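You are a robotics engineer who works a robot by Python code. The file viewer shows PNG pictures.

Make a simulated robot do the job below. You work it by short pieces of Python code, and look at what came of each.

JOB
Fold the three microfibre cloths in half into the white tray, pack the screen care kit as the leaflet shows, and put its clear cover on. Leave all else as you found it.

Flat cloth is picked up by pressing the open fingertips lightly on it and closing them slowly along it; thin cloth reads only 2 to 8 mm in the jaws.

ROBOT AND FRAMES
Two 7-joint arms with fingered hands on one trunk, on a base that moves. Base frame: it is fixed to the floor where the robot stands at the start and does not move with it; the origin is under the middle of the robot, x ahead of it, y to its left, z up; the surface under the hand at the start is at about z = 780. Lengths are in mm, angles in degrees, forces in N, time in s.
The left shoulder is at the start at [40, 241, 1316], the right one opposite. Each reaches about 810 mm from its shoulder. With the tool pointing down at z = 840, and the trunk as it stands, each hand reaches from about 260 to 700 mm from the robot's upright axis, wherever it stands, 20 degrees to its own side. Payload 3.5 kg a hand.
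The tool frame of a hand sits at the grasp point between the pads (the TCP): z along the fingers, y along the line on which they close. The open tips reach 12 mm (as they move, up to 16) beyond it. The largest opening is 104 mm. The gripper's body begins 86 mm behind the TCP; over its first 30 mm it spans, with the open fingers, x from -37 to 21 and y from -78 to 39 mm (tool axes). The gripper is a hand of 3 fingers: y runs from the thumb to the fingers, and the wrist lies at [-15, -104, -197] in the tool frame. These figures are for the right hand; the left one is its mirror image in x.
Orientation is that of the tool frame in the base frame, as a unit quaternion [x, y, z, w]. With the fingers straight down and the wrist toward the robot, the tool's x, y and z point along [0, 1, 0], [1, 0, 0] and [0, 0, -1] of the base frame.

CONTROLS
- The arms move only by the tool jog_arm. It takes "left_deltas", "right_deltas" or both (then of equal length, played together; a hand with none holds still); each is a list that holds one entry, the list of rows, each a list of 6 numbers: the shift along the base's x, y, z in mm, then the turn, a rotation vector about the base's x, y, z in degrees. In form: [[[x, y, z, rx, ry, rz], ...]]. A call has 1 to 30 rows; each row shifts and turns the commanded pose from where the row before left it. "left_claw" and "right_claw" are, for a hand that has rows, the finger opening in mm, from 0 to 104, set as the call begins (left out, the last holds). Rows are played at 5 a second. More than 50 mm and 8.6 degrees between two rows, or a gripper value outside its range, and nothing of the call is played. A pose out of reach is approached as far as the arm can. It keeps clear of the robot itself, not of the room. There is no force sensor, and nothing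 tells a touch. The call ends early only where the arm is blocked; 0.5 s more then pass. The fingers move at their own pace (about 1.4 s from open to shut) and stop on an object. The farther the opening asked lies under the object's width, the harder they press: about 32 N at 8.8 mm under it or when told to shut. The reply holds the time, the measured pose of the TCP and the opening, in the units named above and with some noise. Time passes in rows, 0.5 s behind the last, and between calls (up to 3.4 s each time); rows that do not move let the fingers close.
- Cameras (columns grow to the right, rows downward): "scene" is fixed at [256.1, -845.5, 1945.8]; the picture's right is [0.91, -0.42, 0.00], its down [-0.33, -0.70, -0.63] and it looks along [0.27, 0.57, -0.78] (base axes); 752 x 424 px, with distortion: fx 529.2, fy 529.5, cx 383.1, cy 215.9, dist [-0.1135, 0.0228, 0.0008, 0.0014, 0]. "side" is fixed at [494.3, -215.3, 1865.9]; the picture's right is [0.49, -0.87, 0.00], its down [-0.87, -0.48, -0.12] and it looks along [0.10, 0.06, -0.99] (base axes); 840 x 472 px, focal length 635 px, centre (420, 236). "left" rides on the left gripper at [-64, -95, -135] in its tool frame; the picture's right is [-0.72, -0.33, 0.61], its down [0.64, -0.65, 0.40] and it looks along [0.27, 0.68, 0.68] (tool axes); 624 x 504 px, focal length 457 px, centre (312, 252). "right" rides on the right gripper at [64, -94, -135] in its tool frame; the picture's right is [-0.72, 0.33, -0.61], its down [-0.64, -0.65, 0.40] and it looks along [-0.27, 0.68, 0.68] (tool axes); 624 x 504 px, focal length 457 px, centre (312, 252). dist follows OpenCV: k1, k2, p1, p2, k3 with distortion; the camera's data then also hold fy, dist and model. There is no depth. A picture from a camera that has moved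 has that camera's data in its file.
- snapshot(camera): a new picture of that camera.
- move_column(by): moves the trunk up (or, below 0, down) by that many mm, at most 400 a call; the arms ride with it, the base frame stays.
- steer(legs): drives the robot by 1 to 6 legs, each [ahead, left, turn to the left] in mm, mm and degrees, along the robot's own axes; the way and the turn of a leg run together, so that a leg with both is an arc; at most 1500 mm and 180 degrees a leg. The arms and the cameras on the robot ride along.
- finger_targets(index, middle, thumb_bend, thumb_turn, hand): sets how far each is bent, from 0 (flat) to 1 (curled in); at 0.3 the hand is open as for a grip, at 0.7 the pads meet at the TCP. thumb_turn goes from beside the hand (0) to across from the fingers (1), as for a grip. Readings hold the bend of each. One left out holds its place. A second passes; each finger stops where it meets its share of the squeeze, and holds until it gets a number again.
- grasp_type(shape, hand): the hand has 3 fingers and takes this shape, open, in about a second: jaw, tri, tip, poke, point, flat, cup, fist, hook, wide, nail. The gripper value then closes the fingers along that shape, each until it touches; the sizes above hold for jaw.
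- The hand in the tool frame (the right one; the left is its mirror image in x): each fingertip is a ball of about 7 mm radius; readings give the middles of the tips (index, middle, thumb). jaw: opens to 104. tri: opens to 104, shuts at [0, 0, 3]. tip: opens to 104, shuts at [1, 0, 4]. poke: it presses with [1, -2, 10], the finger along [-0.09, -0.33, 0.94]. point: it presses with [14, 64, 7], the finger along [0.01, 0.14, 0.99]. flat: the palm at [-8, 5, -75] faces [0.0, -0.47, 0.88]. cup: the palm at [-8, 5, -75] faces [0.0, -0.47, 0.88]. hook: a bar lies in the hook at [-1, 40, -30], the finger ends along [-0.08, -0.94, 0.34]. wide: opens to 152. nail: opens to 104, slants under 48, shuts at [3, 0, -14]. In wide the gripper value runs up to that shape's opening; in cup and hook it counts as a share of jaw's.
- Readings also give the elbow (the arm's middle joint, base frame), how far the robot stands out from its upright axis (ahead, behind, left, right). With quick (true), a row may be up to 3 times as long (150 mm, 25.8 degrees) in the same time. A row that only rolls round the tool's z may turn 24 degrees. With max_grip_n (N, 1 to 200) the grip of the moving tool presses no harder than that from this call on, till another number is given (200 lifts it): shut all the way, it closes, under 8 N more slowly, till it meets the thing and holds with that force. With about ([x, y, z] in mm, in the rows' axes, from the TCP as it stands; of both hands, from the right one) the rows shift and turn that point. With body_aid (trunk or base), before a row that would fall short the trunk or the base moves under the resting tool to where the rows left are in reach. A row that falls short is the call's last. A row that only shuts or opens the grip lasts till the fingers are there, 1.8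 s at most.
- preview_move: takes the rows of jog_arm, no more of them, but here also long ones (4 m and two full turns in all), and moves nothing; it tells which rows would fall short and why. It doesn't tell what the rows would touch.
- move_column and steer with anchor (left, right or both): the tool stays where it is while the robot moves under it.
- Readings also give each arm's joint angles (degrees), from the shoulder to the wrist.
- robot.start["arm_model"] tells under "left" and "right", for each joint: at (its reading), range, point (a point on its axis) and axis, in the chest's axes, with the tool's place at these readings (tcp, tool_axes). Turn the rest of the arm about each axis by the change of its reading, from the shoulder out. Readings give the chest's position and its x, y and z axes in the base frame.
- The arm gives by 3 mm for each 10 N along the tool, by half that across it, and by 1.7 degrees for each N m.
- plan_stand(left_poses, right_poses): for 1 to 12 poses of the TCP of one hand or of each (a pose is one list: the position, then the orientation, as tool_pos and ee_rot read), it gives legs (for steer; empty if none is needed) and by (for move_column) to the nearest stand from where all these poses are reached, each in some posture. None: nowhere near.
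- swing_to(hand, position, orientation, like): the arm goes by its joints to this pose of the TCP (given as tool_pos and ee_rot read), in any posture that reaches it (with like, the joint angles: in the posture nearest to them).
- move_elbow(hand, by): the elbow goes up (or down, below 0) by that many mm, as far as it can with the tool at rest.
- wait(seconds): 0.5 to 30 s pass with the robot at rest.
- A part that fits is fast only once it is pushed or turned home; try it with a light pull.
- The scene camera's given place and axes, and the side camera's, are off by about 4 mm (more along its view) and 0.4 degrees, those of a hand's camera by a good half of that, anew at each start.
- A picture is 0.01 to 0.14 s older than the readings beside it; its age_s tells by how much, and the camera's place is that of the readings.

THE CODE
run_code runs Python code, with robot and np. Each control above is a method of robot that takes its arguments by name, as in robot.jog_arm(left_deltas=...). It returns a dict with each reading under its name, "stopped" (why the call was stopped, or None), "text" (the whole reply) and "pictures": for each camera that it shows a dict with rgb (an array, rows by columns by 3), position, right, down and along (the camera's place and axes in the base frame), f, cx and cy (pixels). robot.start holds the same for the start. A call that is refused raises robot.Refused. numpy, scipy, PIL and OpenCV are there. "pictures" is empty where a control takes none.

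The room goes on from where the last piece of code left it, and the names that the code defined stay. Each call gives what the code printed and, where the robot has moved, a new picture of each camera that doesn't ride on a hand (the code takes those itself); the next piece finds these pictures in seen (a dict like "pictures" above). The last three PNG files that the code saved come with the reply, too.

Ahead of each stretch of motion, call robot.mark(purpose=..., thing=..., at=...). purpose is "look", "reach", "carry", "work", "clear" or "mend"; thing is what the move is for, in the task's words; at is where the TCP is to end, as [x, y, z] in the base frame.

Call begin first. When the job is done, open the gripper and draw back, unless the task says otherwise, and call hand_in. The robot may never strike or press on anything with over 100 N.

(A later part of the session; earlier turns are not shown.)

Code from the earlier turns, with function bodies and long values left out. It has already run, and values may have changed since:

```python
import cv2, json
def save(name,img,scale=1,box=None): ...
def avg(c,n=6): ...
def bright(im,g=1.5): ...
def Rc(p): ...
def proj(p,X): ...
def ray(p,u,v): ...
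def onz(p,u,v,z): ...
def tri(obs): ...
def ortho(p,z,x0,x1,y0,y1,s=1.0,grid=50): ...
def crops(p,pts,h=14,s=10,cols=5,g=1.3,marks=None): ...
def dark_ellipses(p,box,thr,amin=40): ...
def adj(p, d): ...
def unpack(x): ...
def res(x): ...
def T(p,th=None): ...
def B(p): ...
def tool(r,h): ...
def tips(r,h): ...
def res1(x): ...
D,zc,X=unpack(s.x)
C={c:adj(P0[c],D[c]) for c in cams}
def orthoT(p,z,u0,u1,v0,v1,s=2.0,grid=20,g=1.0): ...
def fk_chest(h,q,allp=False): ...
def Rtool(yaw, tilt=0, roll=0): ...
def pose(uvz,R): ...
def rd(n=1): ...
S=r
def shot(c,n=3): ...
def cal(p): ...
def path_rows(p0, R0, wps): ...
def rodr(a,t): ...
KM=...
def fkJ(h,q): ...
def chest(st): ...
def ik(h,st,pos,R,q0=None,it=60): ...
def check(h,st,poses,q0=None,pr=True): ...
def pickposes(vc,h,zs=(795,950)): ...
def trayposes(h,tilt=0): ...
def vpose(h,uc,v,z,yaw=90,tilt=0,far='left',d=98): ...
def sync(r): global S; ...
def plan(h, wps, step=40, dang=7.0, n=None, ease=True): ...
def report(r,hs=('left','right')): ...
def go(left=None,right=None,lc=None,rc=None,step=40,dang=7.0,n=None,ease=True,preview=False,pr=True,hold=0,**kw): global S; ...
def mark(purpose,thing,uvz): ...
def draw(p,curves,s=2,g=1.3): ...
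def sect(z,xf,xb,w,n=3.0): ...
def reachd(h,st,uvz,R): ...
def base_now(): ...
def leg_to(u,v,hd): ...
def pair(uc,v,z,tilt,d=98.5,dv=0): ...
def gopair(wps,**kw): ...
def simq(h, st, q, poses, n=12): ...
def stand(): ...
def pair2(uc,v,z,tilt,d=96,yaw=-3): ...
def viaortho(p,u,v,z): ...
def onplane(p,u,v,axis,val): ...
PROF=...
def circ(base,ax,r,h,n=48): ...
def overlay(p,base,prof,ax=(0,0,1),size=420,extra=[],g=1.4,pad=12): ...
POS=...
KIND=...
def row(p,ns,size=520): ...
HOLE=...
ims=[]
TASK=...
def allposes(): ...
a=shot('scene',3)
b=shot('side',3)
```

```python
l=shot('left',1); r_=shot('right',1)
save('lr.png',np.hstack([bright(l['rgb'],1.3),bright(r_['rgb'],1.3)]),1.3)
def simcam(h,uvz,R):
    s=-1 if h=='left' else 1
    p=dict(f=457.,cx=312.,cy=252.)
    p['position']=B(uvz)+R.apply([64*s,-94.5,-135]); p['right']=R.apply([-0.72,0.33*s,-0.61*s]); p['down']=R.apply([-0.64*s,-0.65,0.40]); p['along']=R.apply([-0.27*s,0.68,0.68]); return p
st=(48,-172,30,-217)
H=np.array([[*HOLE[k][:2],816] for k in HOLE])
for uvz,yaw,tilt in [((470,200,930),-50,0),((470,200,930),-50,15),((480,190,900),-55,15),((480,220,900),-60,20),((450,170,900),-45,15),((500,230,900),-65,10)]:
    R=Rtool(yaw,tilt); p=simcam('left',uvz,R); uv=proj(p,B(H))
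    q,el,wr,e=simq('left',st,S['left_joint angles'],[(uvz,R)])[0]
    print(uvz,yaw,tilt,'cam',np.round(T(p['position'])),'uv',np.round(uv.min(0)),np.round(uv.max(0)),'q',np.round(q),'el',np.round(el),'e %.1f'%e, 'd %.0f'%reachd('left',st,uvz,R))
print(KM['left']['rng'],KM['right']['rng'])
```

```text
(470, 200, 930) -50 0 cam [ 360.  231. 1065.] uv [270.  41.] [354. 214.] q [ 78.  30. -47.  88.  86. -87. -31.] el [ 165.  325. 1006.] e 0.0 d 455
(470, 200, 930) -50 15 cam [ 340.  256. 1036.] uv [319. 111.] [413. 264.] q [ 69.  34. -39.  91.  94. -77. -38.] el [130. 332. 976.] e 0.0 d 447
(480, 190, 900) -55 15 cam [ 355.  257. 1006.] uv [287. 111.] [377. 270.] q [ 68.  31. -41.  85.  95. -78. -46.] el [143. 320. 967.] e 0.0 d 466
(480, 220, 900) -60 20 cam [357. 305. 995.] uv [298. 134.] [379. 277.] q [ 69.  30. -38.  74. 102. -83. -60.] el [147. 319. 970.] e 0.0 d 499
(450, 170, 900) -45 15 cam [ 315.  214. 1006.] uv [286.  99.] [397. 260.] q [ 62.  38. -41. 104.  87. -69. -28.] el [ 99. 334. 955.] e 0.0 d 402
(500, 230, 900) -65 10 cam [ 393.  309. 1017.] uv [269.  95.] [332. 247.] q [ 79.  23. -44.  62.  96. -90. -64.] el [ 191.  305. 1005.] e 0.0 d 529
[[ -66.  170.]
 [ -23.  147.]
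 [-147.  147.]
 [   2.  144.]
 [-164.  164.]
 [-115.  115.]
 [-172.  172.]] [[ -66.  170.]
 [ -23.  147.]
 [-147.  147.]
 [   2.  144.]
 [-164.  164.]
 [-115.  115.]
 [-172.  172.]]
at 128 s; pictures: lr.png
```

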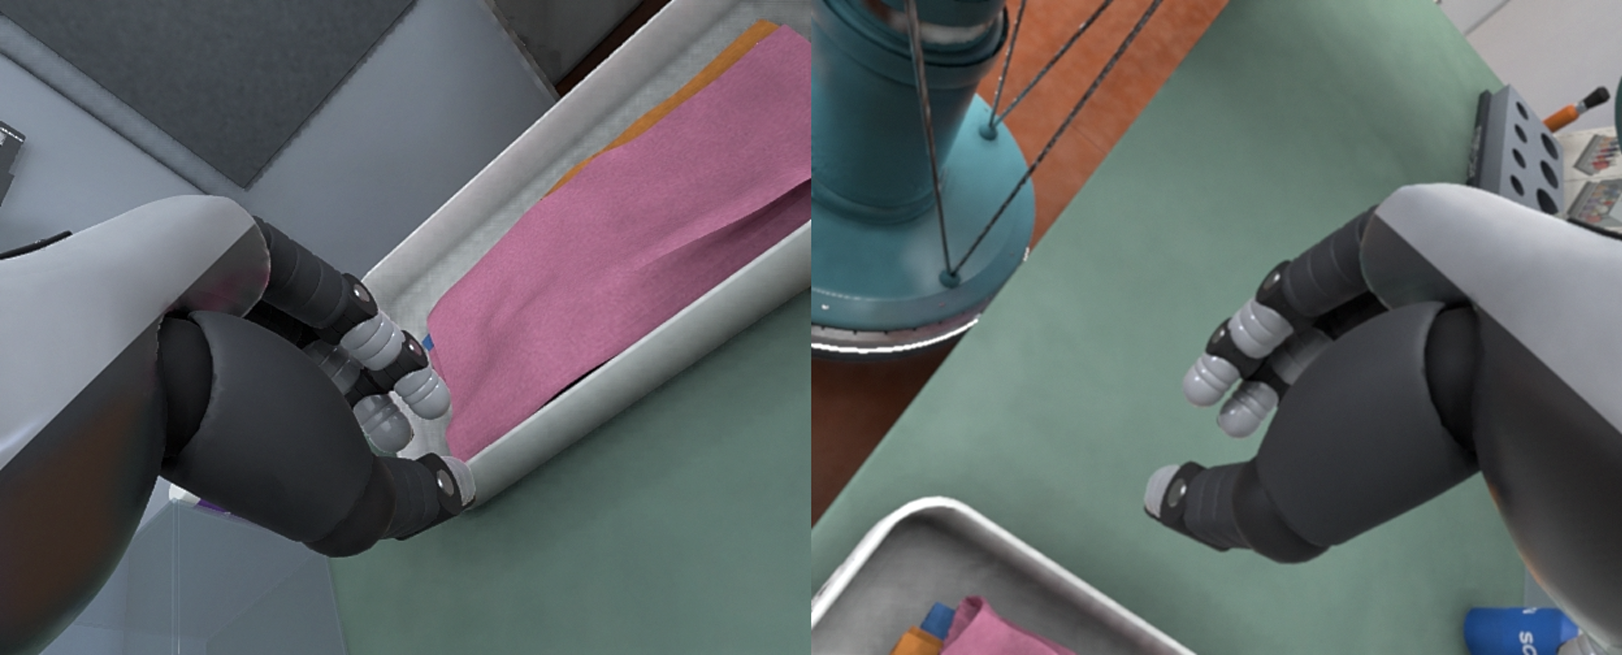

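```python
mark('reach','blue bottle',(644,-495,900))
lg=leg_to(48,-172,30); print(lg)
r=robot.steer(legs=[[0,0,lg[2]]]); sync(r); report(r); print(r['text'][:300])
```

```text
[-0.1, 0.3, 77.8]
left at [532.  222.3 906.5] off [0. 0. 0.] ang [0. 0. 0.] w 14.6 q [ 75  29 -48  94  59 -75   7] elbow [168 323 986]
right at [486.1  38.6 894.6] off [0. 0. 0.] ang [0. 0. 0.] w 22.0 q [ 96  20 -79  82 112 -88 -72] elbow [ 547 -246 1070]
t 131.3 chest z 1102.8 base [  53.6 -172.8] 30.2
clock: 131.3
left_tool_pos: [450.1, 360.3, 906.5]
left_ee_rot: [0.682, 0.731, 0.027, 0.023]
left_width: 14.6
left_shape: jaw
left_bend: [0.64, 0.65, 0.64, 1.0]
left_fingertips: [[-6.9, 13.1, 3.8], [11.0, 14.0, 4.3], [0.2, -14.9, 2.4]]
left_joint angles: [74.6, 28.8, -48.4, 93.8, 59.1, -75.2, 6.8]
le
at 131 s; pictures: scene, side
```

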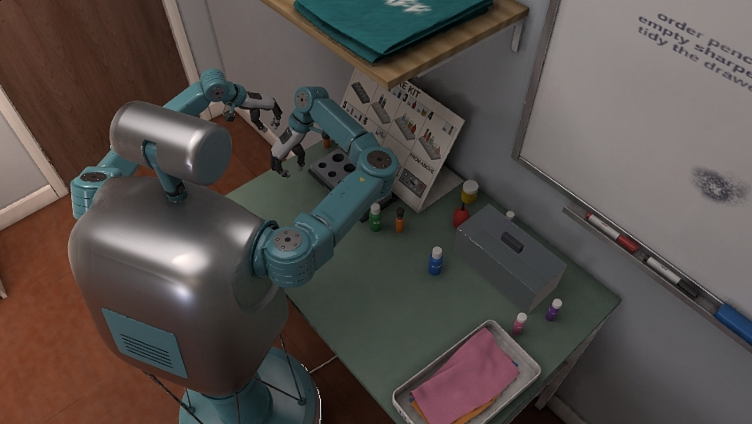

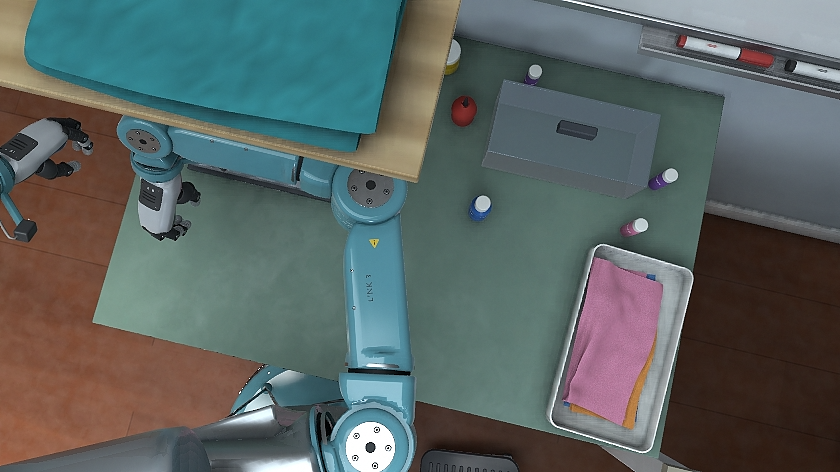

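```python
l=cal(shot('left',3)); Lb2=l
save('l.png',bright(l['rgb'],1.3),2)
st=stand(); print(st)
W=[((470,-200,935),Rtool(80)),((540,-420,935),Rtool(0)),((640,-492,905),Rtool(-35))]
for o,w in zip(simq('right',st,S['right_joint angles'],W),W): print(np.round(o[0]),'el',np.round(o[1]),'wr',np.round(o[2]),'e %.1f'%o[3],'d %.0f'%reachd('right',st,*w))
for name,gz,py,hk,ly in TASK:
    print(name,'%.0f %.0f %.0f'%(reachd('right',st,(*POS[name][:2],gz),Rtool(py)),reachd('right',st,(*POS[name][:2],gz+80),Rtool(py)),reachd('right',st,(*HOLE[hk][:2],gz+45),Rtool(ly))))
for uvz,yaw,tilt in [((490,215,905),-50,20),((500,215,905),-52,20),((500,230,905),-55,20)]:
    R=Rtool(yaw,tilt); p=simcam('left',uvz,R); uv=proj(p,B(H))
    print(uvz,yaw,tilt,np.round(uv).astype(int).tolist())
go(right=W,left=[((500,215,905),Rtool(-52,20))],preview=True,dang=8.2)
```

```text
(np.float64(53.55710213237543), np.float64(-172.7545565569323), np.float64(30.200000000000003), -215.5)
[ 96.  90. -75. 144.  92. -58.   9.] el [ 428. -582. 1104.] wr [ 485. -310. 1134.] e 27.7 d 213
[ 96. 129. -77. 144.  69. -69.  57.] el [ 239. -636. 1123.] wr [ 452. -455. 1136.] e 38.7 d 200
[ 91. 111. -82. 127.  55. -82.  85.] el [ 333. -626. 1117.] wr [ 546. -444. 1102.] e 0.0 d 302
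blue 310 309 449
green 250 249 414
blower 413 405 347
jar 543 538 382
br1 281 279 381
br2 535 534 417
pur2 516 513 349
pur1 508 505 322
pink 396 393 295
(490, 215, 905) -50 20 [[379, 242], [396, 200], [412, 162], [425, 129], [438, 98], [337, 249], [358, 205], [377, 163], [395, 125]]
(500, 215, 905) -52 20 [[382, 244], [398, 202], [412, 164], [424, 131], [435, 102], [338, 253], [358, 208], [376, 167], [392, 129]]
(500, 230, 905) -55 20 [[377, 238], [391, 198], [403, 163], [413, 132], [423, 104], [334, 250], [351, 207], [367, 167], [382, 132]]
26 rows right hand would fall short: row 10, 11, 12, 13, 14, 15, 16, 17, 18, 20 (row 10: joint 4 at its end (1 is at the shoulder); short by 6.0 mm and 2.0 degrees; another posture of the arm reaches the last pose; with body_aid the robot looks for a place from which the rows are in reach)
left fingertips at the last pose, as now bent (base frame): [[426.0, 332.0, 905.0], [437.0, 346.0, 905.0], [408.0, 354.0, 896.0]]
right fingertips at the last pose, as now bent (base frame): [[770.0, -297.0, 902.0], [765.0, -313.0, 902.0], [733.0, -290.0, 903.0]]
at 131 s; pictures: scene, side, l.png
```

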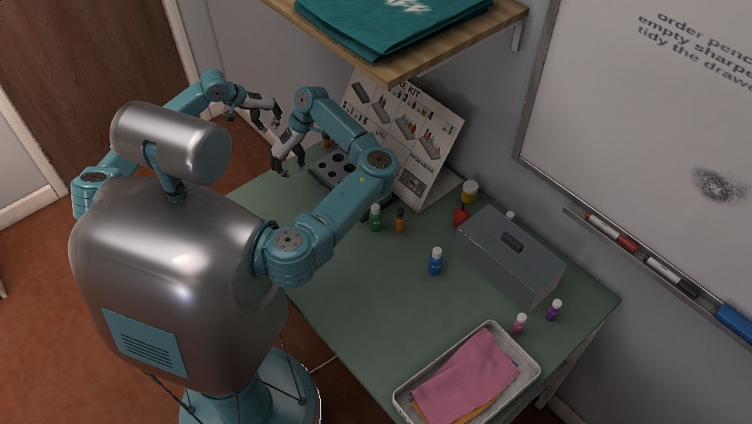

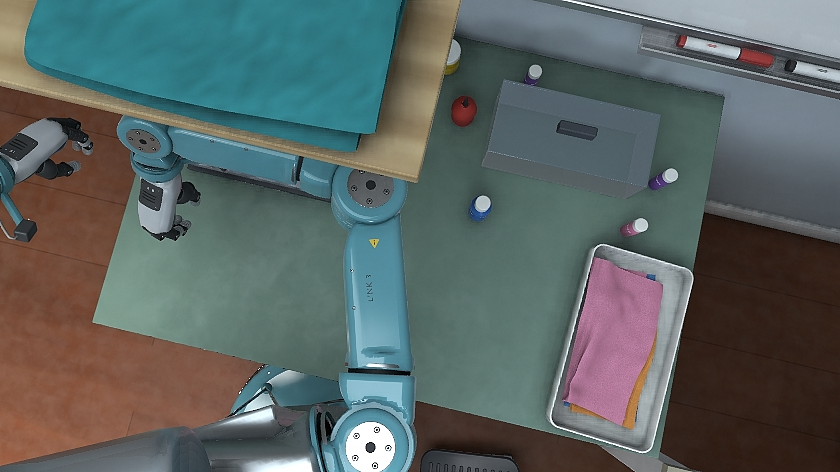

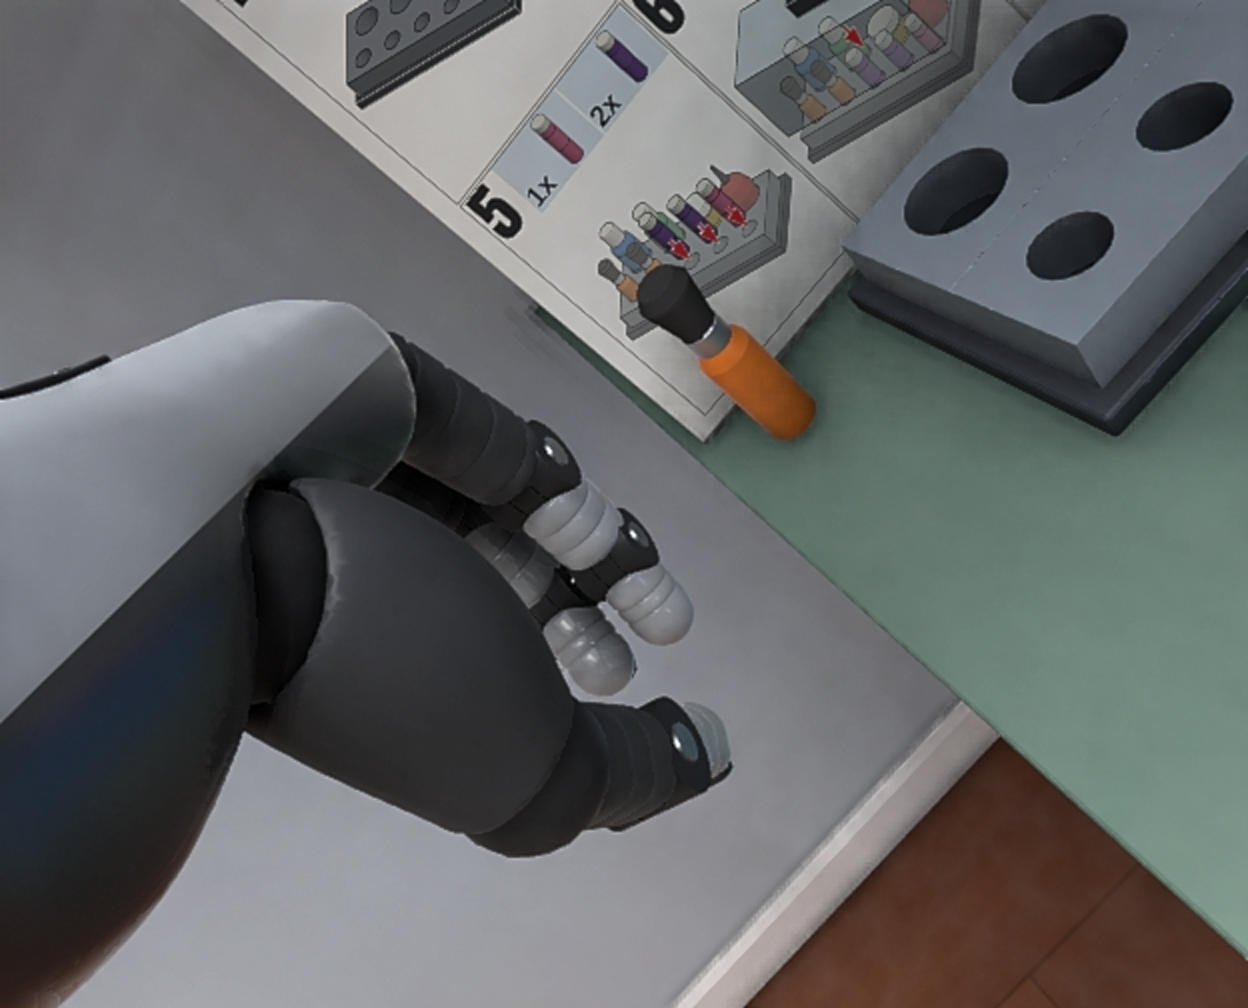

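```python
W=[((548,-70,935),Rtool(80)),((640,-300,935),Rtool(15)),((640,-492,905),Rtool(-35))]
for o,w in zip(simq('right',st,S['right_joint angles'],W),W): print(np.round(o[0]),'el',np.round(o[1]),'wr',np.round(o[2]),'e %.1f'%o[3],'d %.0f'%reachd('right',st,*w))
go(right=W,left=[((500,215,905),Rtool(-50,20))],preview=True,dang=8.2)
ims=[overlay(Lb2,POS['br2'],PROF['brush'],size=500)]
ex=[circ([*HOLE[k][:2],815.8],(0,0,1),HOLE[k][2],0) for k in('f1','f2','k1','k2')]
ims.append(overlay(Lb2,[602.9,65.6,815.8],[(12,0)],extra=ex,size=500))
sc=cal(shot('scene',3)); sd=cal(shot('side',3))
ims.append(overlay(sc,POS['blue'],PROF['bottle'],size=500))
save('o.png',np.hstack(ims))
```

```text
[100.  59. -81. 122.  84. -61.  15.] el [ 533. -453. 1097.] wr [ 545. -176. 1132.] e 0.0 d 326
[100.  93. -81. 132.  65. -74.  57.] el [ 417. -590. 1103.] wr [ 543. -342. 1132.] e 0.0 d 280
[ 97. 111. -86. 127.  54. -84.  84.] el [ 333. -627. 1108.] wr [ 546. -444. 1102.] e 0.0 d 302
26 rows every row is in reach
left fingertips at the last pose, as now bent (base frame): [[427.0, 332.0, 905.0], [437.0, 347.0, 905.0], [408.0, 353.0, 896.0]]
right fingertips at the last pose, as now bent (base frame): [[770.0, -297.0, 902.0], [765.0, -313.0, 902.0], [733.0, -291.0, 903.0]]
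at 131 s; pictures: scene, side, o.png
```

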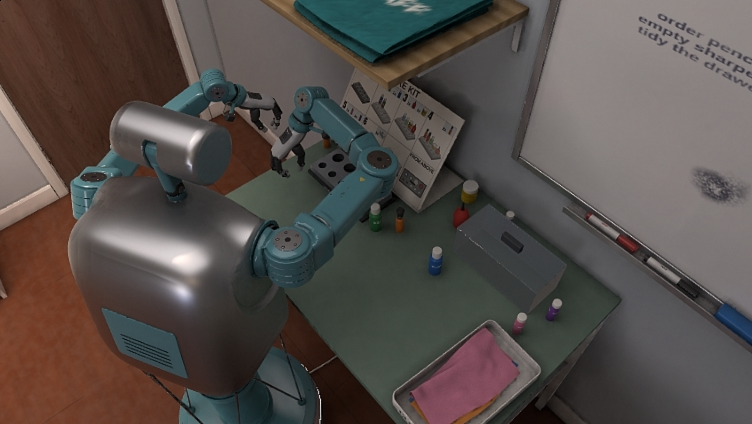

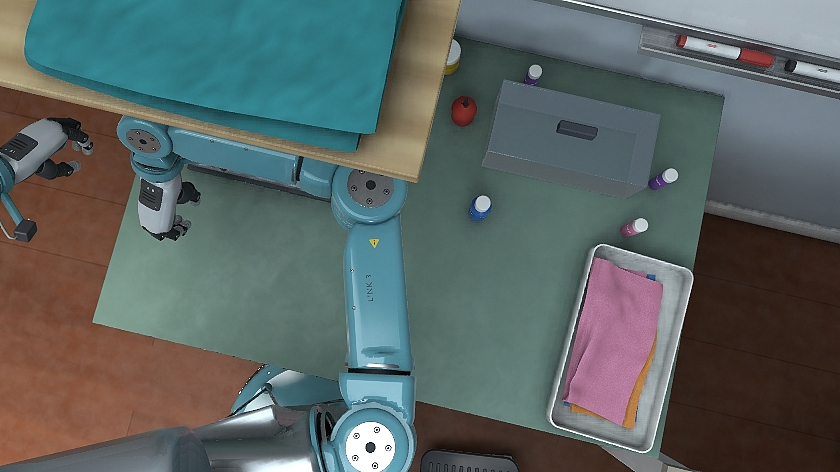

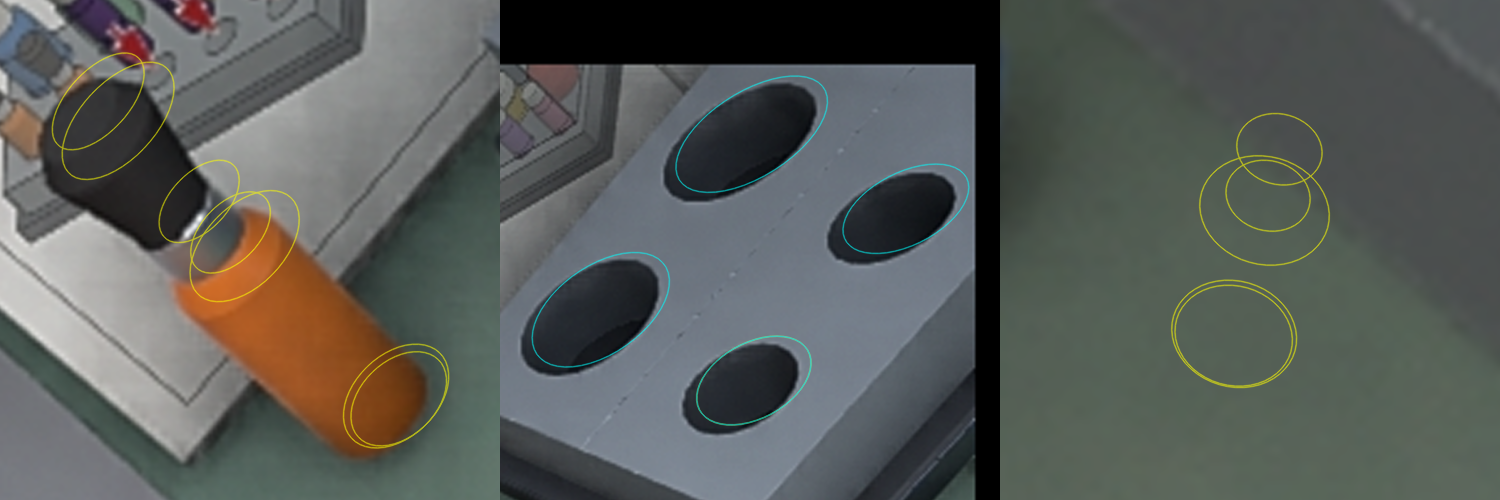

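```python
print(C.keys(), D)
rows=[]
for p in (C['scene'],sc,C['side'],sd):
    rows.append(np.hstack([overlay(p,POS[k],PROF[KIND[k]],size=200,pad=25) for k in POS]))
save('o.png',np.vstack(rows))
save('a.png',np.vstack([np.hstack([C['scene']['rgb'][130:400,300:640],sc['rgb'][130:400,300:640]]),np.hstack([C['side']['rgb'][30:300,400:740],sd['rgb'][30:300,400:740]])]),2.2)
```

```text
dict_keys(['side', 'scene', 'left', 'right']) {'side': array([ 0.2, -0.6,  1.9,  0.3,  0.3, -0.1]), 'scene': array([ 2.7, -0.7, -1.1, -0.2,  0. , -0.1]), 'left': array([ 0.2, -0.1, -3. ,  0.1, -0. ,  0. ]), 'right': array([-2.5,  0.2, -0.1, -0.1, -0.1,  0.3])}
at 131 s; pictures: o.png, a.png
```

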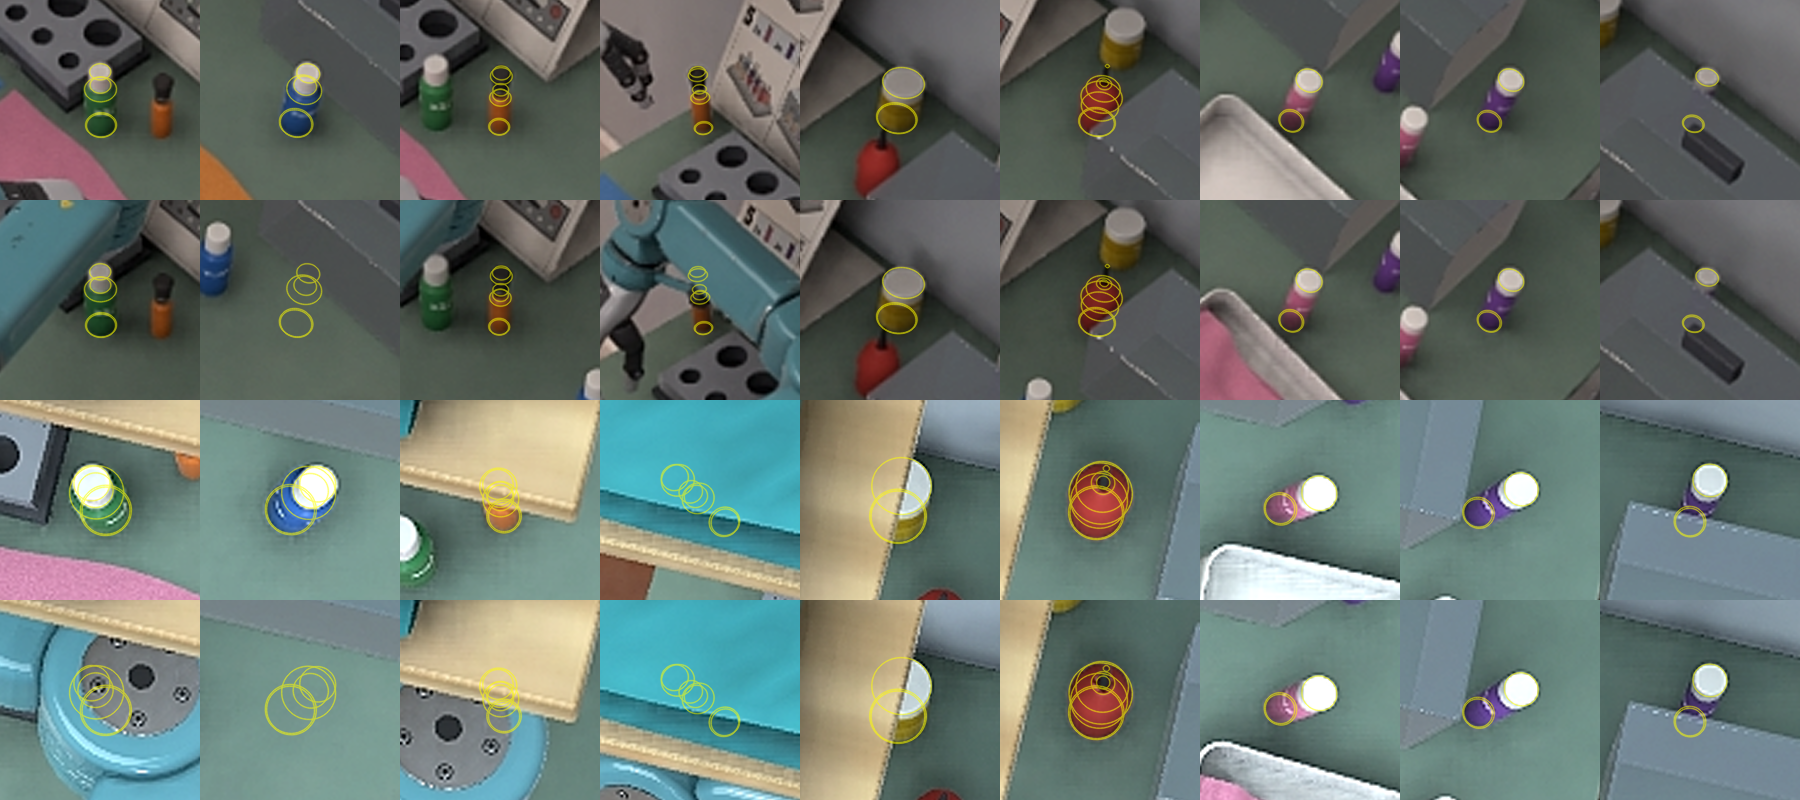

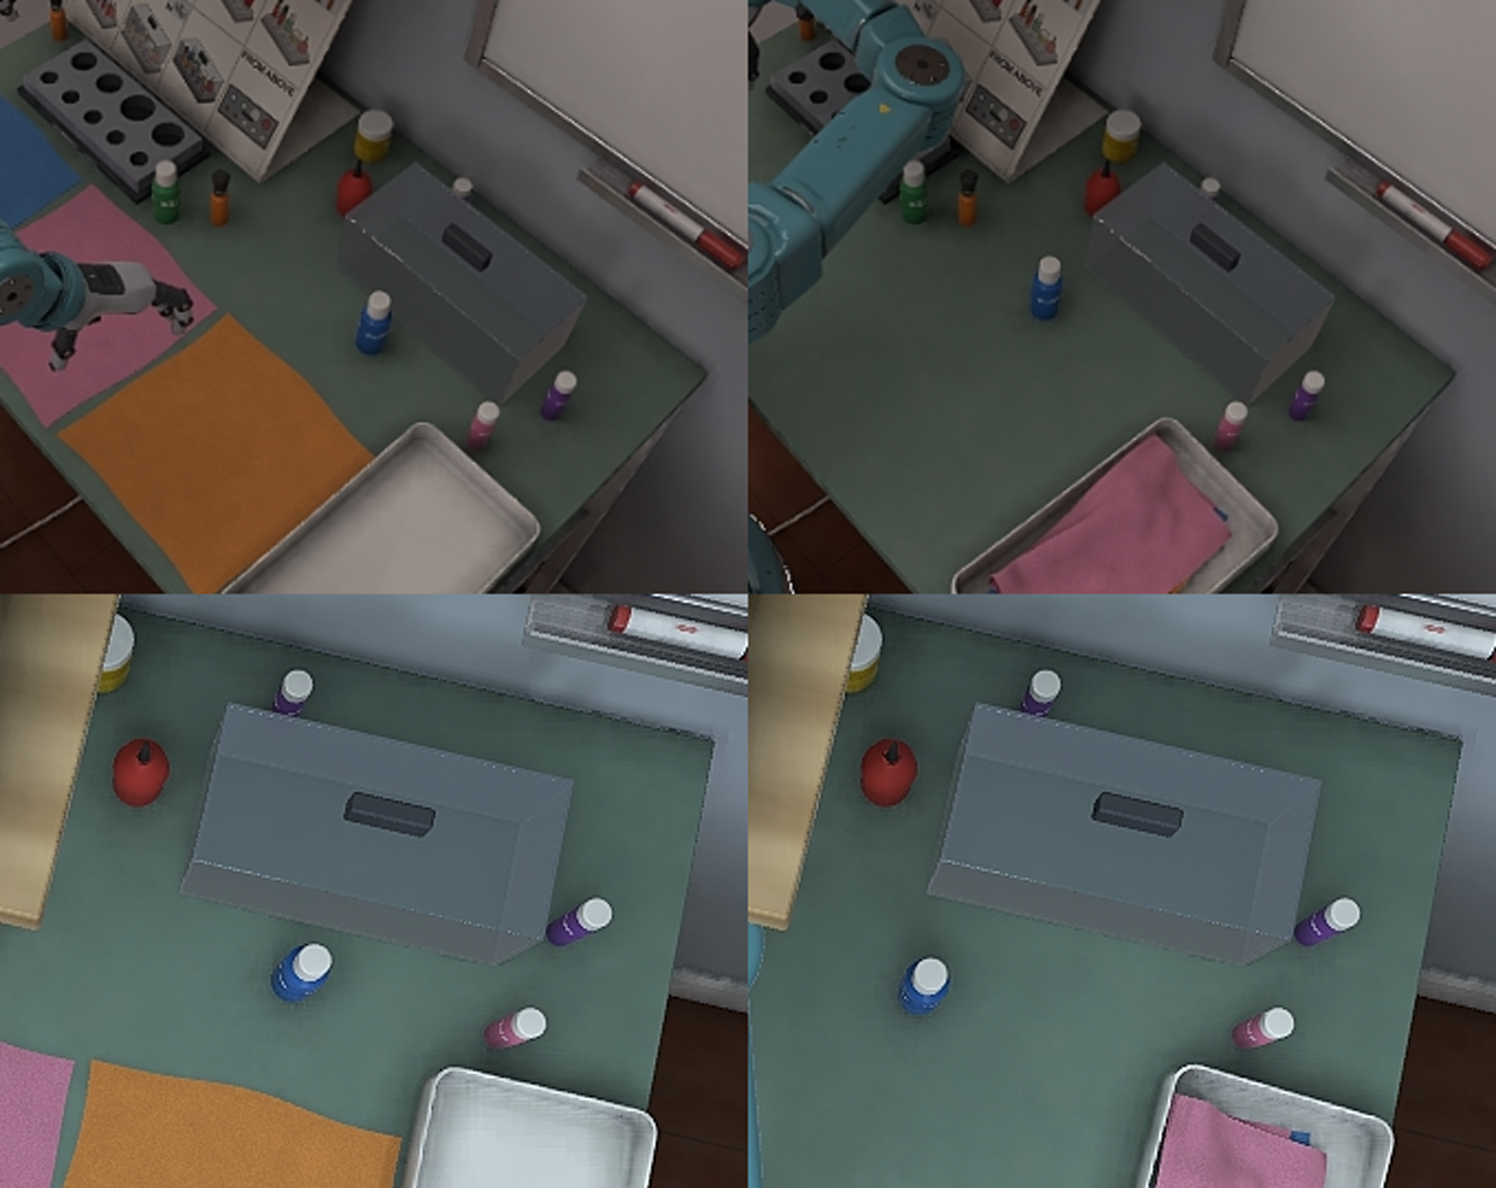

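```python
from scipy.optimize import least_squares
def blob(p,uv,h=9,fn=None):
    im=p['rgb'].astype(float); u,v=int(round(uv[0])),int(round(uv[1]))
    t=im[v-h:v+h+1,u-h:u+h+1]; g=t.min(2) if fn is None else fn(t)
    lo,hi=np.percentile(g,25),g.max(); w=np.clip((g-lo)/(hi-lo)*2-0.8,0,1)
    yy,xx=np.mgrid[-h:h+1,-h:h+1]; return np.array([u+(w*xx).sum()/w.sum(),v+(w*yy).sum()/w.sum()])
o0=[(C[c],*blob(C[c],proj(C[c],B([*POS['blue'][:2],868]))[0],h)) for c,h in(('scene',9),('side',12))]
X0,e0=tri(o0); print(T(X0),e0)
o1=[(sc,*blob(sc,(437,252),9)),(sd,*blob(sd,(483,203),12))]
X1,e1=tri(o1); print(T(X1),e1)
POS['blue']=[*(np.array(POS['blue'][:2])+T(X1-X0)[:2]),780.5]; print(POS['blue'])
ex=[circ([*HOLE[k][:2],815.8],(0,0,1),HOLE[k][2],0) for k in HOLE]
save('o.png',np.hstack([overlay(sc,POS['blue'],PROF['bottle'],size=400),overlay(sd,POS['blue'],PROF['bottle'],size=400),overlay(sc,[602.9,65.6,815.8],[(12,0)],extra=ex,size=400),overlay(C['scene'],[602.9,65.6,815.8],[(12,0)],extra=ex,size=400)]))
for y in(-50,-35,-20,0): print(y,reachd('right',st,(*POS['blue'][:2],864),Rtool(y)),reachd('right',st,(*POS['blue'][:2],910),Rtool(y)))
```

```text
[ 642.6 -494.9  868.1] [array([ 0.3, -0.1]), array([-0.3,  0.2])]
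[ 611.1 -404.5  867.5] [array([ 0.3, -0.1]), array([-0.3,  0.3])]
[np.float64(612.6526241604776), np.float64(-404.7157905984356), 780.5]
-50 276.90320595154645 273.44229169384795
-35 260.1540229567037 256.467185193537
-20 253.42789560614375 249.64174268719034
0 261.8950870583152 258.23310795833555
at 131 s; pictures: o.png
```

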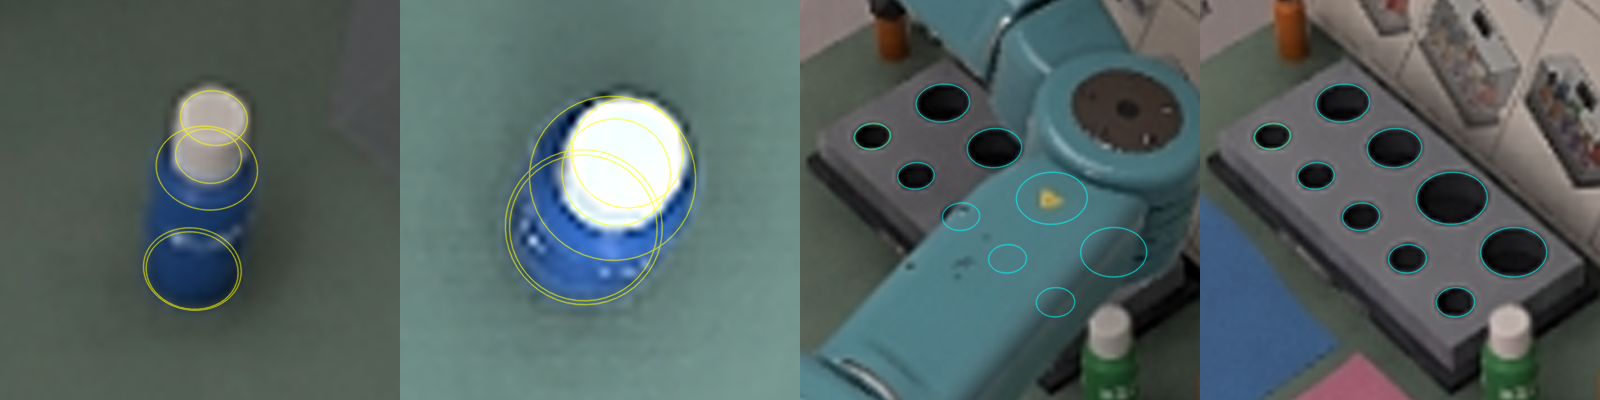

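```python
def tcp_for(axis_uv,z,R,off=(-2.5,0.8)):
    d=T(R.apply([off[0],off[1],0])); return np.array([axis_uv[0]-d[0],axis_uv[1]-d[1],z])
Rg=Rtool(25)
W=[((560,-110,935),Rtool(90)),((612,-330,925),Rtool(40)),(tcp_for(POS['blue'],897,Rg),Rg)]
for o,w in zip(simq('right',st,S['right_joint angles'],W),W): print(np.round(o[0]),'el',np.round(o[1]),'wr',np.round(o[2]),'e %.1f'%o[3],'d %.0f'%reachd('right',st,*w))
mark('reach','blue bottle',tcp_for(POS['blue'],864,Rg))
go(right=W,left=[((500,215,905),Rtool(-48,20))],rc=44,dang=8.0)
rr=cal(shot('right',3)); ll=cal(shot('left',3))
save('lr.png',np.hstack([bright(ll['rgb'],1.3),bright(rr['rgb'],1.3)]),1.4)
save('o.png',np.hstack([overlay(rr,POS['blue'],PROF['bottle'],size=600),overlay(ll,[602.9,65.6,815.8],[(12,0)],extra=ex,size=600)]))
```

```text
[ 97.  65. -77. 119.  96. -61.  -7.] el [ 517. -485. 1092.] wr [ 575. -215. 1132.] e 0.0 d 340
[ 95. 106. -79. 130.  84. -56.  18.] el [ 357. -619. 1111.] wr [ 542. -409. 1122.] e 0.0 d 292
[ 93. 117. -85. 130.  76. -50.  25.] el [ 303. -633. 1118.] wr [ 523. -461. 1094.] e 0.0 d 290
left at [500.  213.7 904.9] off [-0.  -1.3 -0.1] ang [-0.   0.   0.1] w 14.6 q [ 66  32 -37  85  94 -73 -45] elbow [139 326 956]
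right at [ 610.  -402.6  895.5] off [-0.9  0.2 -1.5] ang [-0.1 -0.1 -0. ] w 41.6 q [ 94 118 -86 131  77 -50  24] elbow [ 298 -630 1121]
t 135.8 chest z 1103.1 base [  53.6 -172.8] 30.2
at 136 s; pictures: scene, side, lr.png, o.png
```

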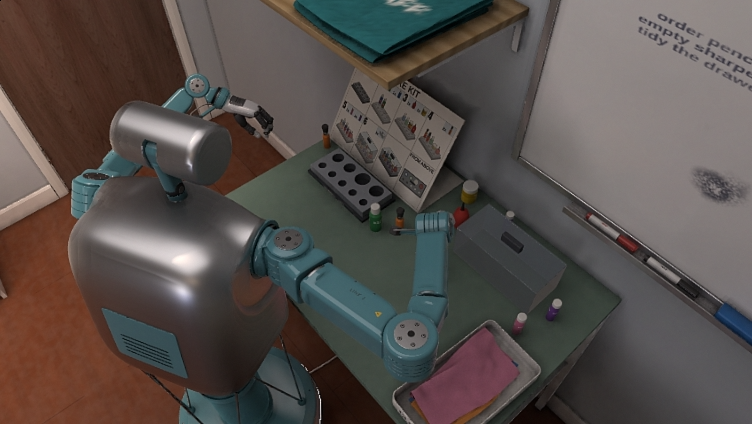

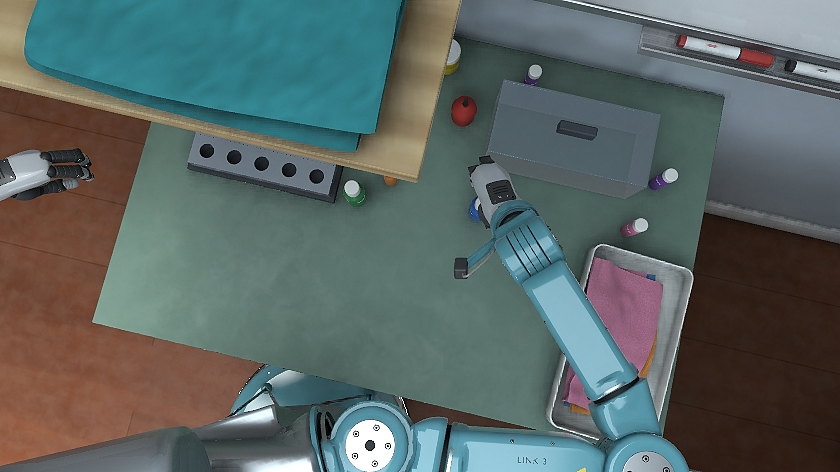

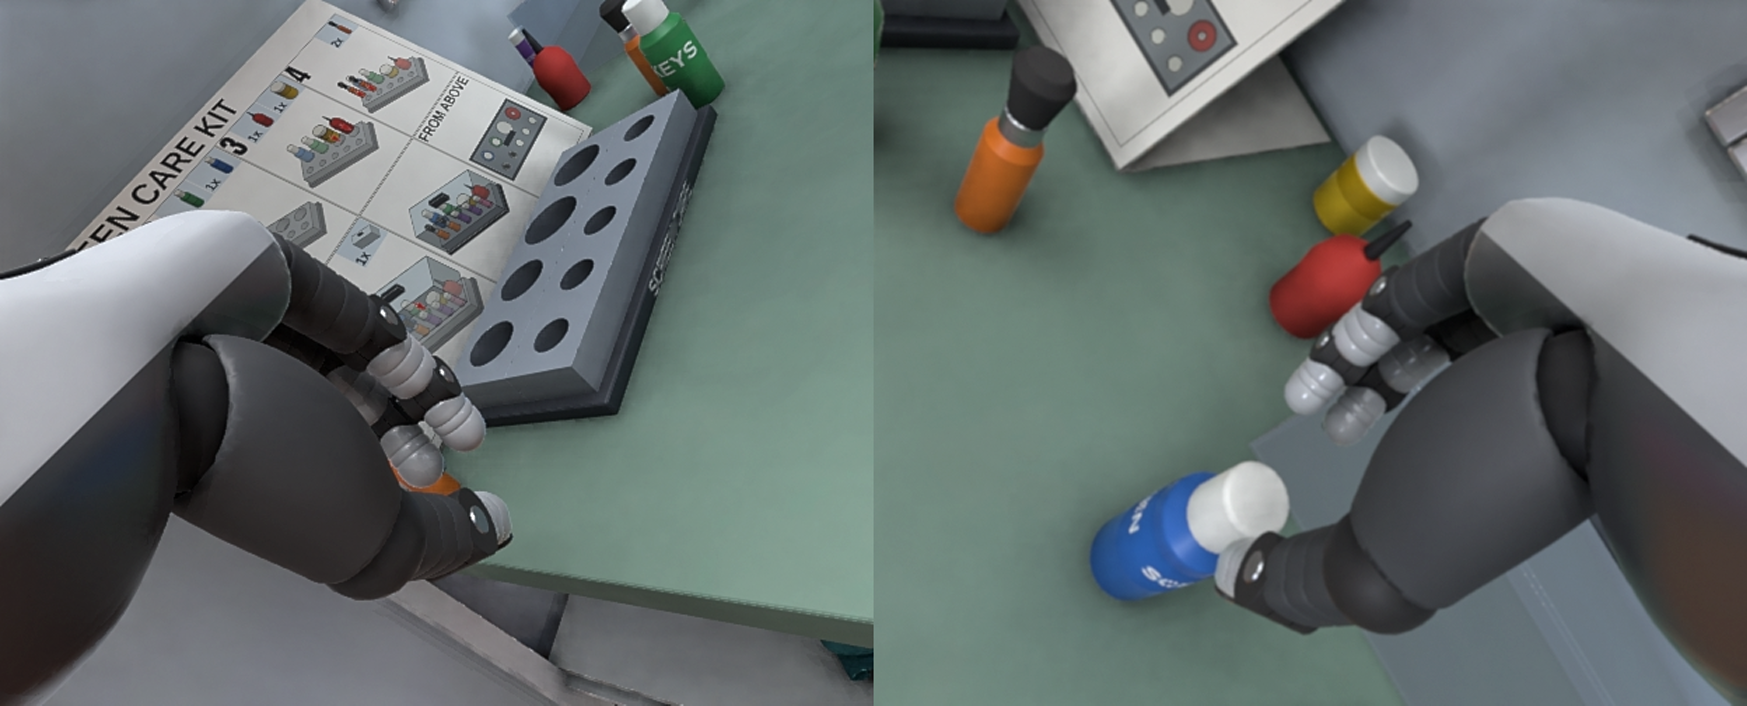

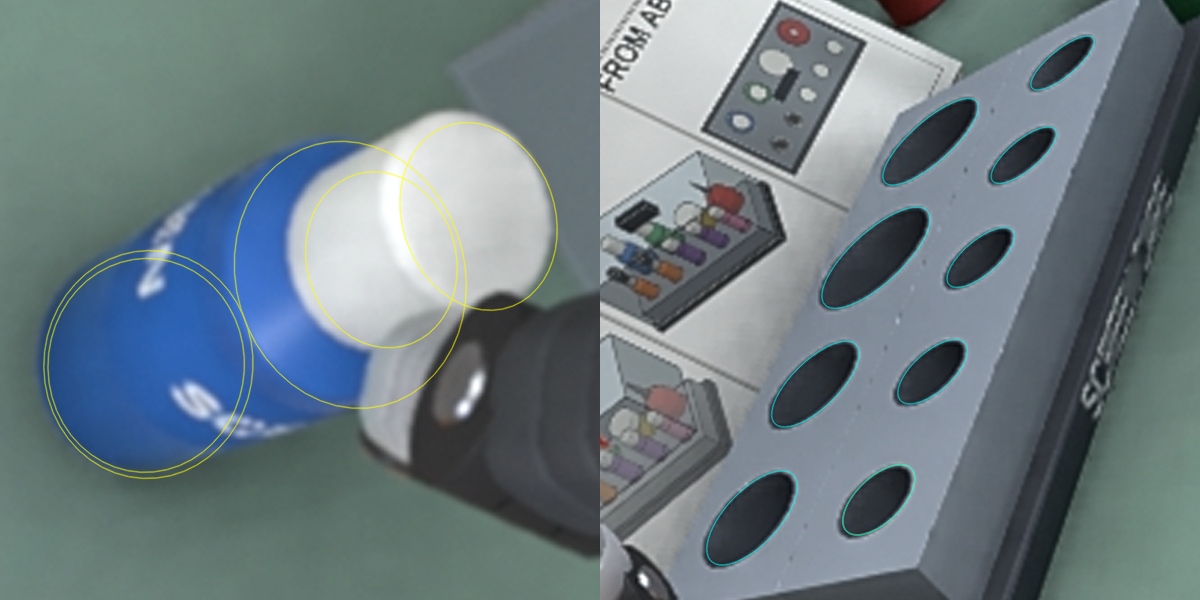

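```python
from scipy.ndimage import map_coordinates, gaussian_filter1d
def edge_search(p,pts,nr,rng=3.0):
    s=np.arange(-rng-1.5,rng+1.51,0.25); Pp=pts[:,None,:]+s[None,:,None]*nr[:,None,:]
    tg=np.stack([-nr[:,1],nr[:,0]],1); im=p['rgb'].astype(np.float32)
    v=np.mean([np.stack([map_coordinates(im[...,c],[(Pp+k*tg[:,None,:])[...,1],(Pp+k*tg[:,None,:])[...,0]],order=1,mode='nearest') for c in range(3)],-1) for k in(-0.7,0,0.7)],0)
    g=np.linalg.norm(gaussian_filter1d(v,2.5,axis=1,order=1),axis=2)*4
    gw=g*np.exp(-0.5*(s/(rng*1.3))**2); gw[:,np.abs(s)>rng]=0; i=gw.argmax(1); n=np.arange(len(i))
    for k in range(3): i=np.clip(i+np.argmax(np.stack([g[n,i-1],g[n,i],g[n,i+1]]),0)-1,2,len(s)-3)
    a,b,c=g[n,i-1],g[n,i],g[n,i+1]; d=np.clip(0.5*(a-c)/np.minimum(a-2*b+c,-1e-6),-1,1)
    ok=(b>=a)&(b>=c)&(pts[:,0]>3)&(pts[:,1]>3)&(pts[:,0]<im.shape[1]-4)&(pts[:,1]<im.shape[0]-4)
    return s[i]+d*0.25,b*ok
def normals(uv):
    t=np.gradient(uv,axis=0); t/=np.linalg.norm(t,axis=1)[:,None]; return np.stack([t[:,1],-t[:,0]],1)
def align(p,keys,zt=815.8,pr=True,thr=6):
    cs=[B(circ([*HOLE[k][:2],zt],(0,0,1),HOLE[k][2],0,40)) for k in keys]; X=np.vstack(cs); x=np.zeros(6)
    for it,rg in enumerate((5,3,1.5,1.5)):
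        q=adj(p,x); uv=[proj(q,c) for c in cs]; nr=np.vstack([normals(u) for u in uv]); uv=np.vstack(uv)
        o,w=edge_search(p,uv,nr,rg); tg=uv+o[:,None]*nr; m=w>thr
        f=lambda x:np.concatenate([((proj(adj(p,x),X[m])-tg[m])*nr[m]).sum(1),x[:3]/0.7,x[3:]/0.25])
        s=least_squares(f,x,loss='soft_l1',f_scale=0.4); x=s.x
    if pr: print(p['cam'],'align',np.round(x,2),'n',m.sum(),'med %.2f'%np.median(np.abs(s.fun[:-6])))
    return adj(p,x)
def outline(cam,base,ax,r,h0,h1,arc=True,fil=1.0):
    ax=np.array(ax,float); ax/=np.linalg.norm(ax); base=np.array(base,float); d=cam-base; d=d-ax*(d@ax); L=np.linalg.norm(d); e1=d/L; e2=np.cross(ax,e1); a=np.arccos(r/L); out=[]
    for sg in(1,-1): out.append(base+r*(np.cos(a)*e1+sg*np.sin(a)*e2)+np.linspace(h0,h1,14)[:,None]*ax)
    if arc:
        t=np.linspace(-a*0.9,a*0.9,26)[:,None]; out.append(base+(r-fil*0.3)*(np.cos(t)*e1+np.sin(t)*e2)+ax*fil*0.5)
    return out
def fit_cyl(ps,base,r,h1,sz=0.01,st=0.01,sr=0.01,ax0=(0,0),h0=3,thr=4,top=None,pr=True,rgs=(6,4,2.5,1.5,1.5),arc=True,show='f.png'):
    # x: u, v, z of the bottom's middle, lean du/dz, dv/dz (deg), radius; top: (uvz, h, sigma) holds the axis at the pinch
    x0=np.array([*base,*ax0,r],float); x=x0.copy()
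    def mod(p,x): return [proj(p,B(c)) for c in outline(T(p['position']),x[:3],[*np.radians(x[3:5]),1],x[5],h0,h1,arc)]
    for rg in rgs:
        ob=[]
        for p in ps:
            uv=mod(p,x); nr=np.vstack([normals(u) for u in uv]); uv=np.vstack(uv); o,w=edge_search(p,uv,nr,rg); ob.append((p,uv+o[:,None]*nr,nr,w>thr))
        def f(x):
            e=[((np.vstack(mod(p,x))-tg)*nr).sum(1)[m] for p,tg,nr,m in ob]
            pri=[(x[2]-x0[2])/sz,*((x[3:5]-x0[3:5])/st),(x[5]-r)/sr]
            if top is not None: pri+=list((x[:2]+np.radians(x[3:5])*top[1]-np.array(top[0][:2]))/top[2])
            return np.concatenate(e+[pri])
        ne=sum(m.sum() for *_,m in ob)
        def g(x):
            e=f(x); e[:ne]=np.sign(e[:ne])*0.6*np.sqrt(np.log1p((e[:ne]/0.6)**2)); return e
        s=least_squares(g,x); x=s.x
    if pr: print('fit',np.round(x,1),'n',ne,'med %.2f'%np.median(np.abs(f(x)[:ne])))
    tiles=[]
    for p,tg,nr,m in ob:
        uv=np.vstack(mod(p,x)); c=(uv.min(0)+uv.max(0))/2; hw=(uv.max(0)-uv.min(0)).max()/2+25; size=520; sc_=size/(2*hw)
        im=cv2.warpAffine(bright(p['rgb'],1.4),np.array([[sc_,0,size/2-sc_*c[0]],[0,sc_,size/2-sc_*c[1]]]),(size,size),flags=cv2.INTER_CUBIC)
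        for cv in mod(p,x): cv2.polylines(im,[np.round(((cv-c)*sc_+size/2)*16).astype(np.int32)],False,(255,255,0),1,cv2.LINE_AA,4)
        for q in tg[m]: cv2.circle(im,tuple(np.round((q-c)*sc_+size/2).astype(int)),2,(255,0,255),-1)
        for k in HOLE: cv2.polylines(im,[np.round(((proj(p,B(circ([*HOLE[k][:2],815.8],(0,0,1),HOLE[k][2],0)))-c)*sc_+size/2)*16).astype(np.int32)],False,(0,255,255),1,cv2.LINE_AA,4)
        tiles.append(im)
    if show: save(show,np.hstack(tiles))
    return x
x=fit_cyl([rr],POS['blue'],16.7,45,sr=2,st=0.01)
la=align(ll,list(HOLE))
xb=fit_cyl([align(Lb2,['f1','f2','k1','k2'])],POS['br2'],10.5,45,sr=2,show='g.png')
```

```text
fit [ 612.  -403.5  780.5   -0.    -0.    16.8] n 54 med 0.23
left align [ 1.5 -0.5  1.3  0.  -0.  -0. ] n 369 med 0.07
left align [ 2.4 -1.9  0.2  0.   0.1  0. ] n 164 med 0.28
fit [681.8 149.5 780.5   0.    0.   10.7] n 54 med 0.13
at 136 s; pictures: f.png, g.png
```

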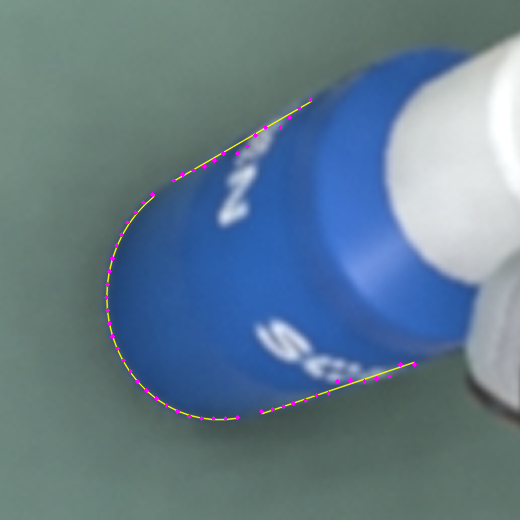

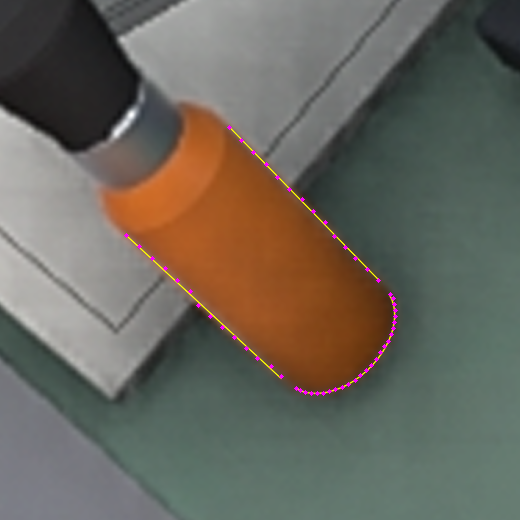

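```python
POS['br2']=[681.8,149.5,780.5]; POS['blue']=[612.0,-403.5,780.5]
def grip(n,w=0):
    global S
    r=robot.jog_arm(right_deltas=[[[0.]*6]],right_claw=w,max_grip_n=n); S=r; print('grip',r['right_width'],r['right_fingertips'],r['stopped']); return r
def holdpose(name):
    # where the item's bottom lies in the tool frame, from the moment of the grasp
    p,R=tool(S,'right'); return R.inv().apply(B(POS[name])-p)
pg=tcp_for(POS['blue'],864,Rg)
go(right=[(pg,Rg)],n=3)
grip(15)
assert 18<S['right_width']<28
hb=holdpose('blue'); print('bottom in tool',hb)
Rp=Rtool(30); ph=tcp_for(HOLE['k1'],864+42,Rp)
mark('carry','blue bottle',ph-[0,0,32])
go(right=[(pg+[0,0,45],Rg),(pg+[8,45,108],Rg),((645,-180,978),Rtool(28)),(ph+[0,-22,40],Rp),(ph,Rp)],step=42)
rr=cal(shot('right',3)); ll=cal(shot('left',3))
save('lr.png',np.hstack([bright(ll['rgb'],1.3),bright(rr['rgb'],1.3)]),1.4)
```

```text
right at [ 610.5 -403.1  863.4] off [ 0.3 -1.5 -0.6] ang [-0.2 -0.  -0. ] w 41.6 q [ 92 117 -91 130  70 -44  27] elbow [ 303 -630 1119]
t 136.9 chest z 1103.1 base [  53.6 -172.8] 30.2
grip 15.0 [[6.5, 14.2, 3.7], [-11.4, 14.3, 4.6], [0.1, -16.5, 3.0]] None
Traceback (most recent call last):
  File "code79", line 11, in <module>
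    assert 18<S['right_width']<28
           ^^^^^^^^^^^^^^^^^^^^^^
AssertionError
at 138 s; pictures: scene, side
```

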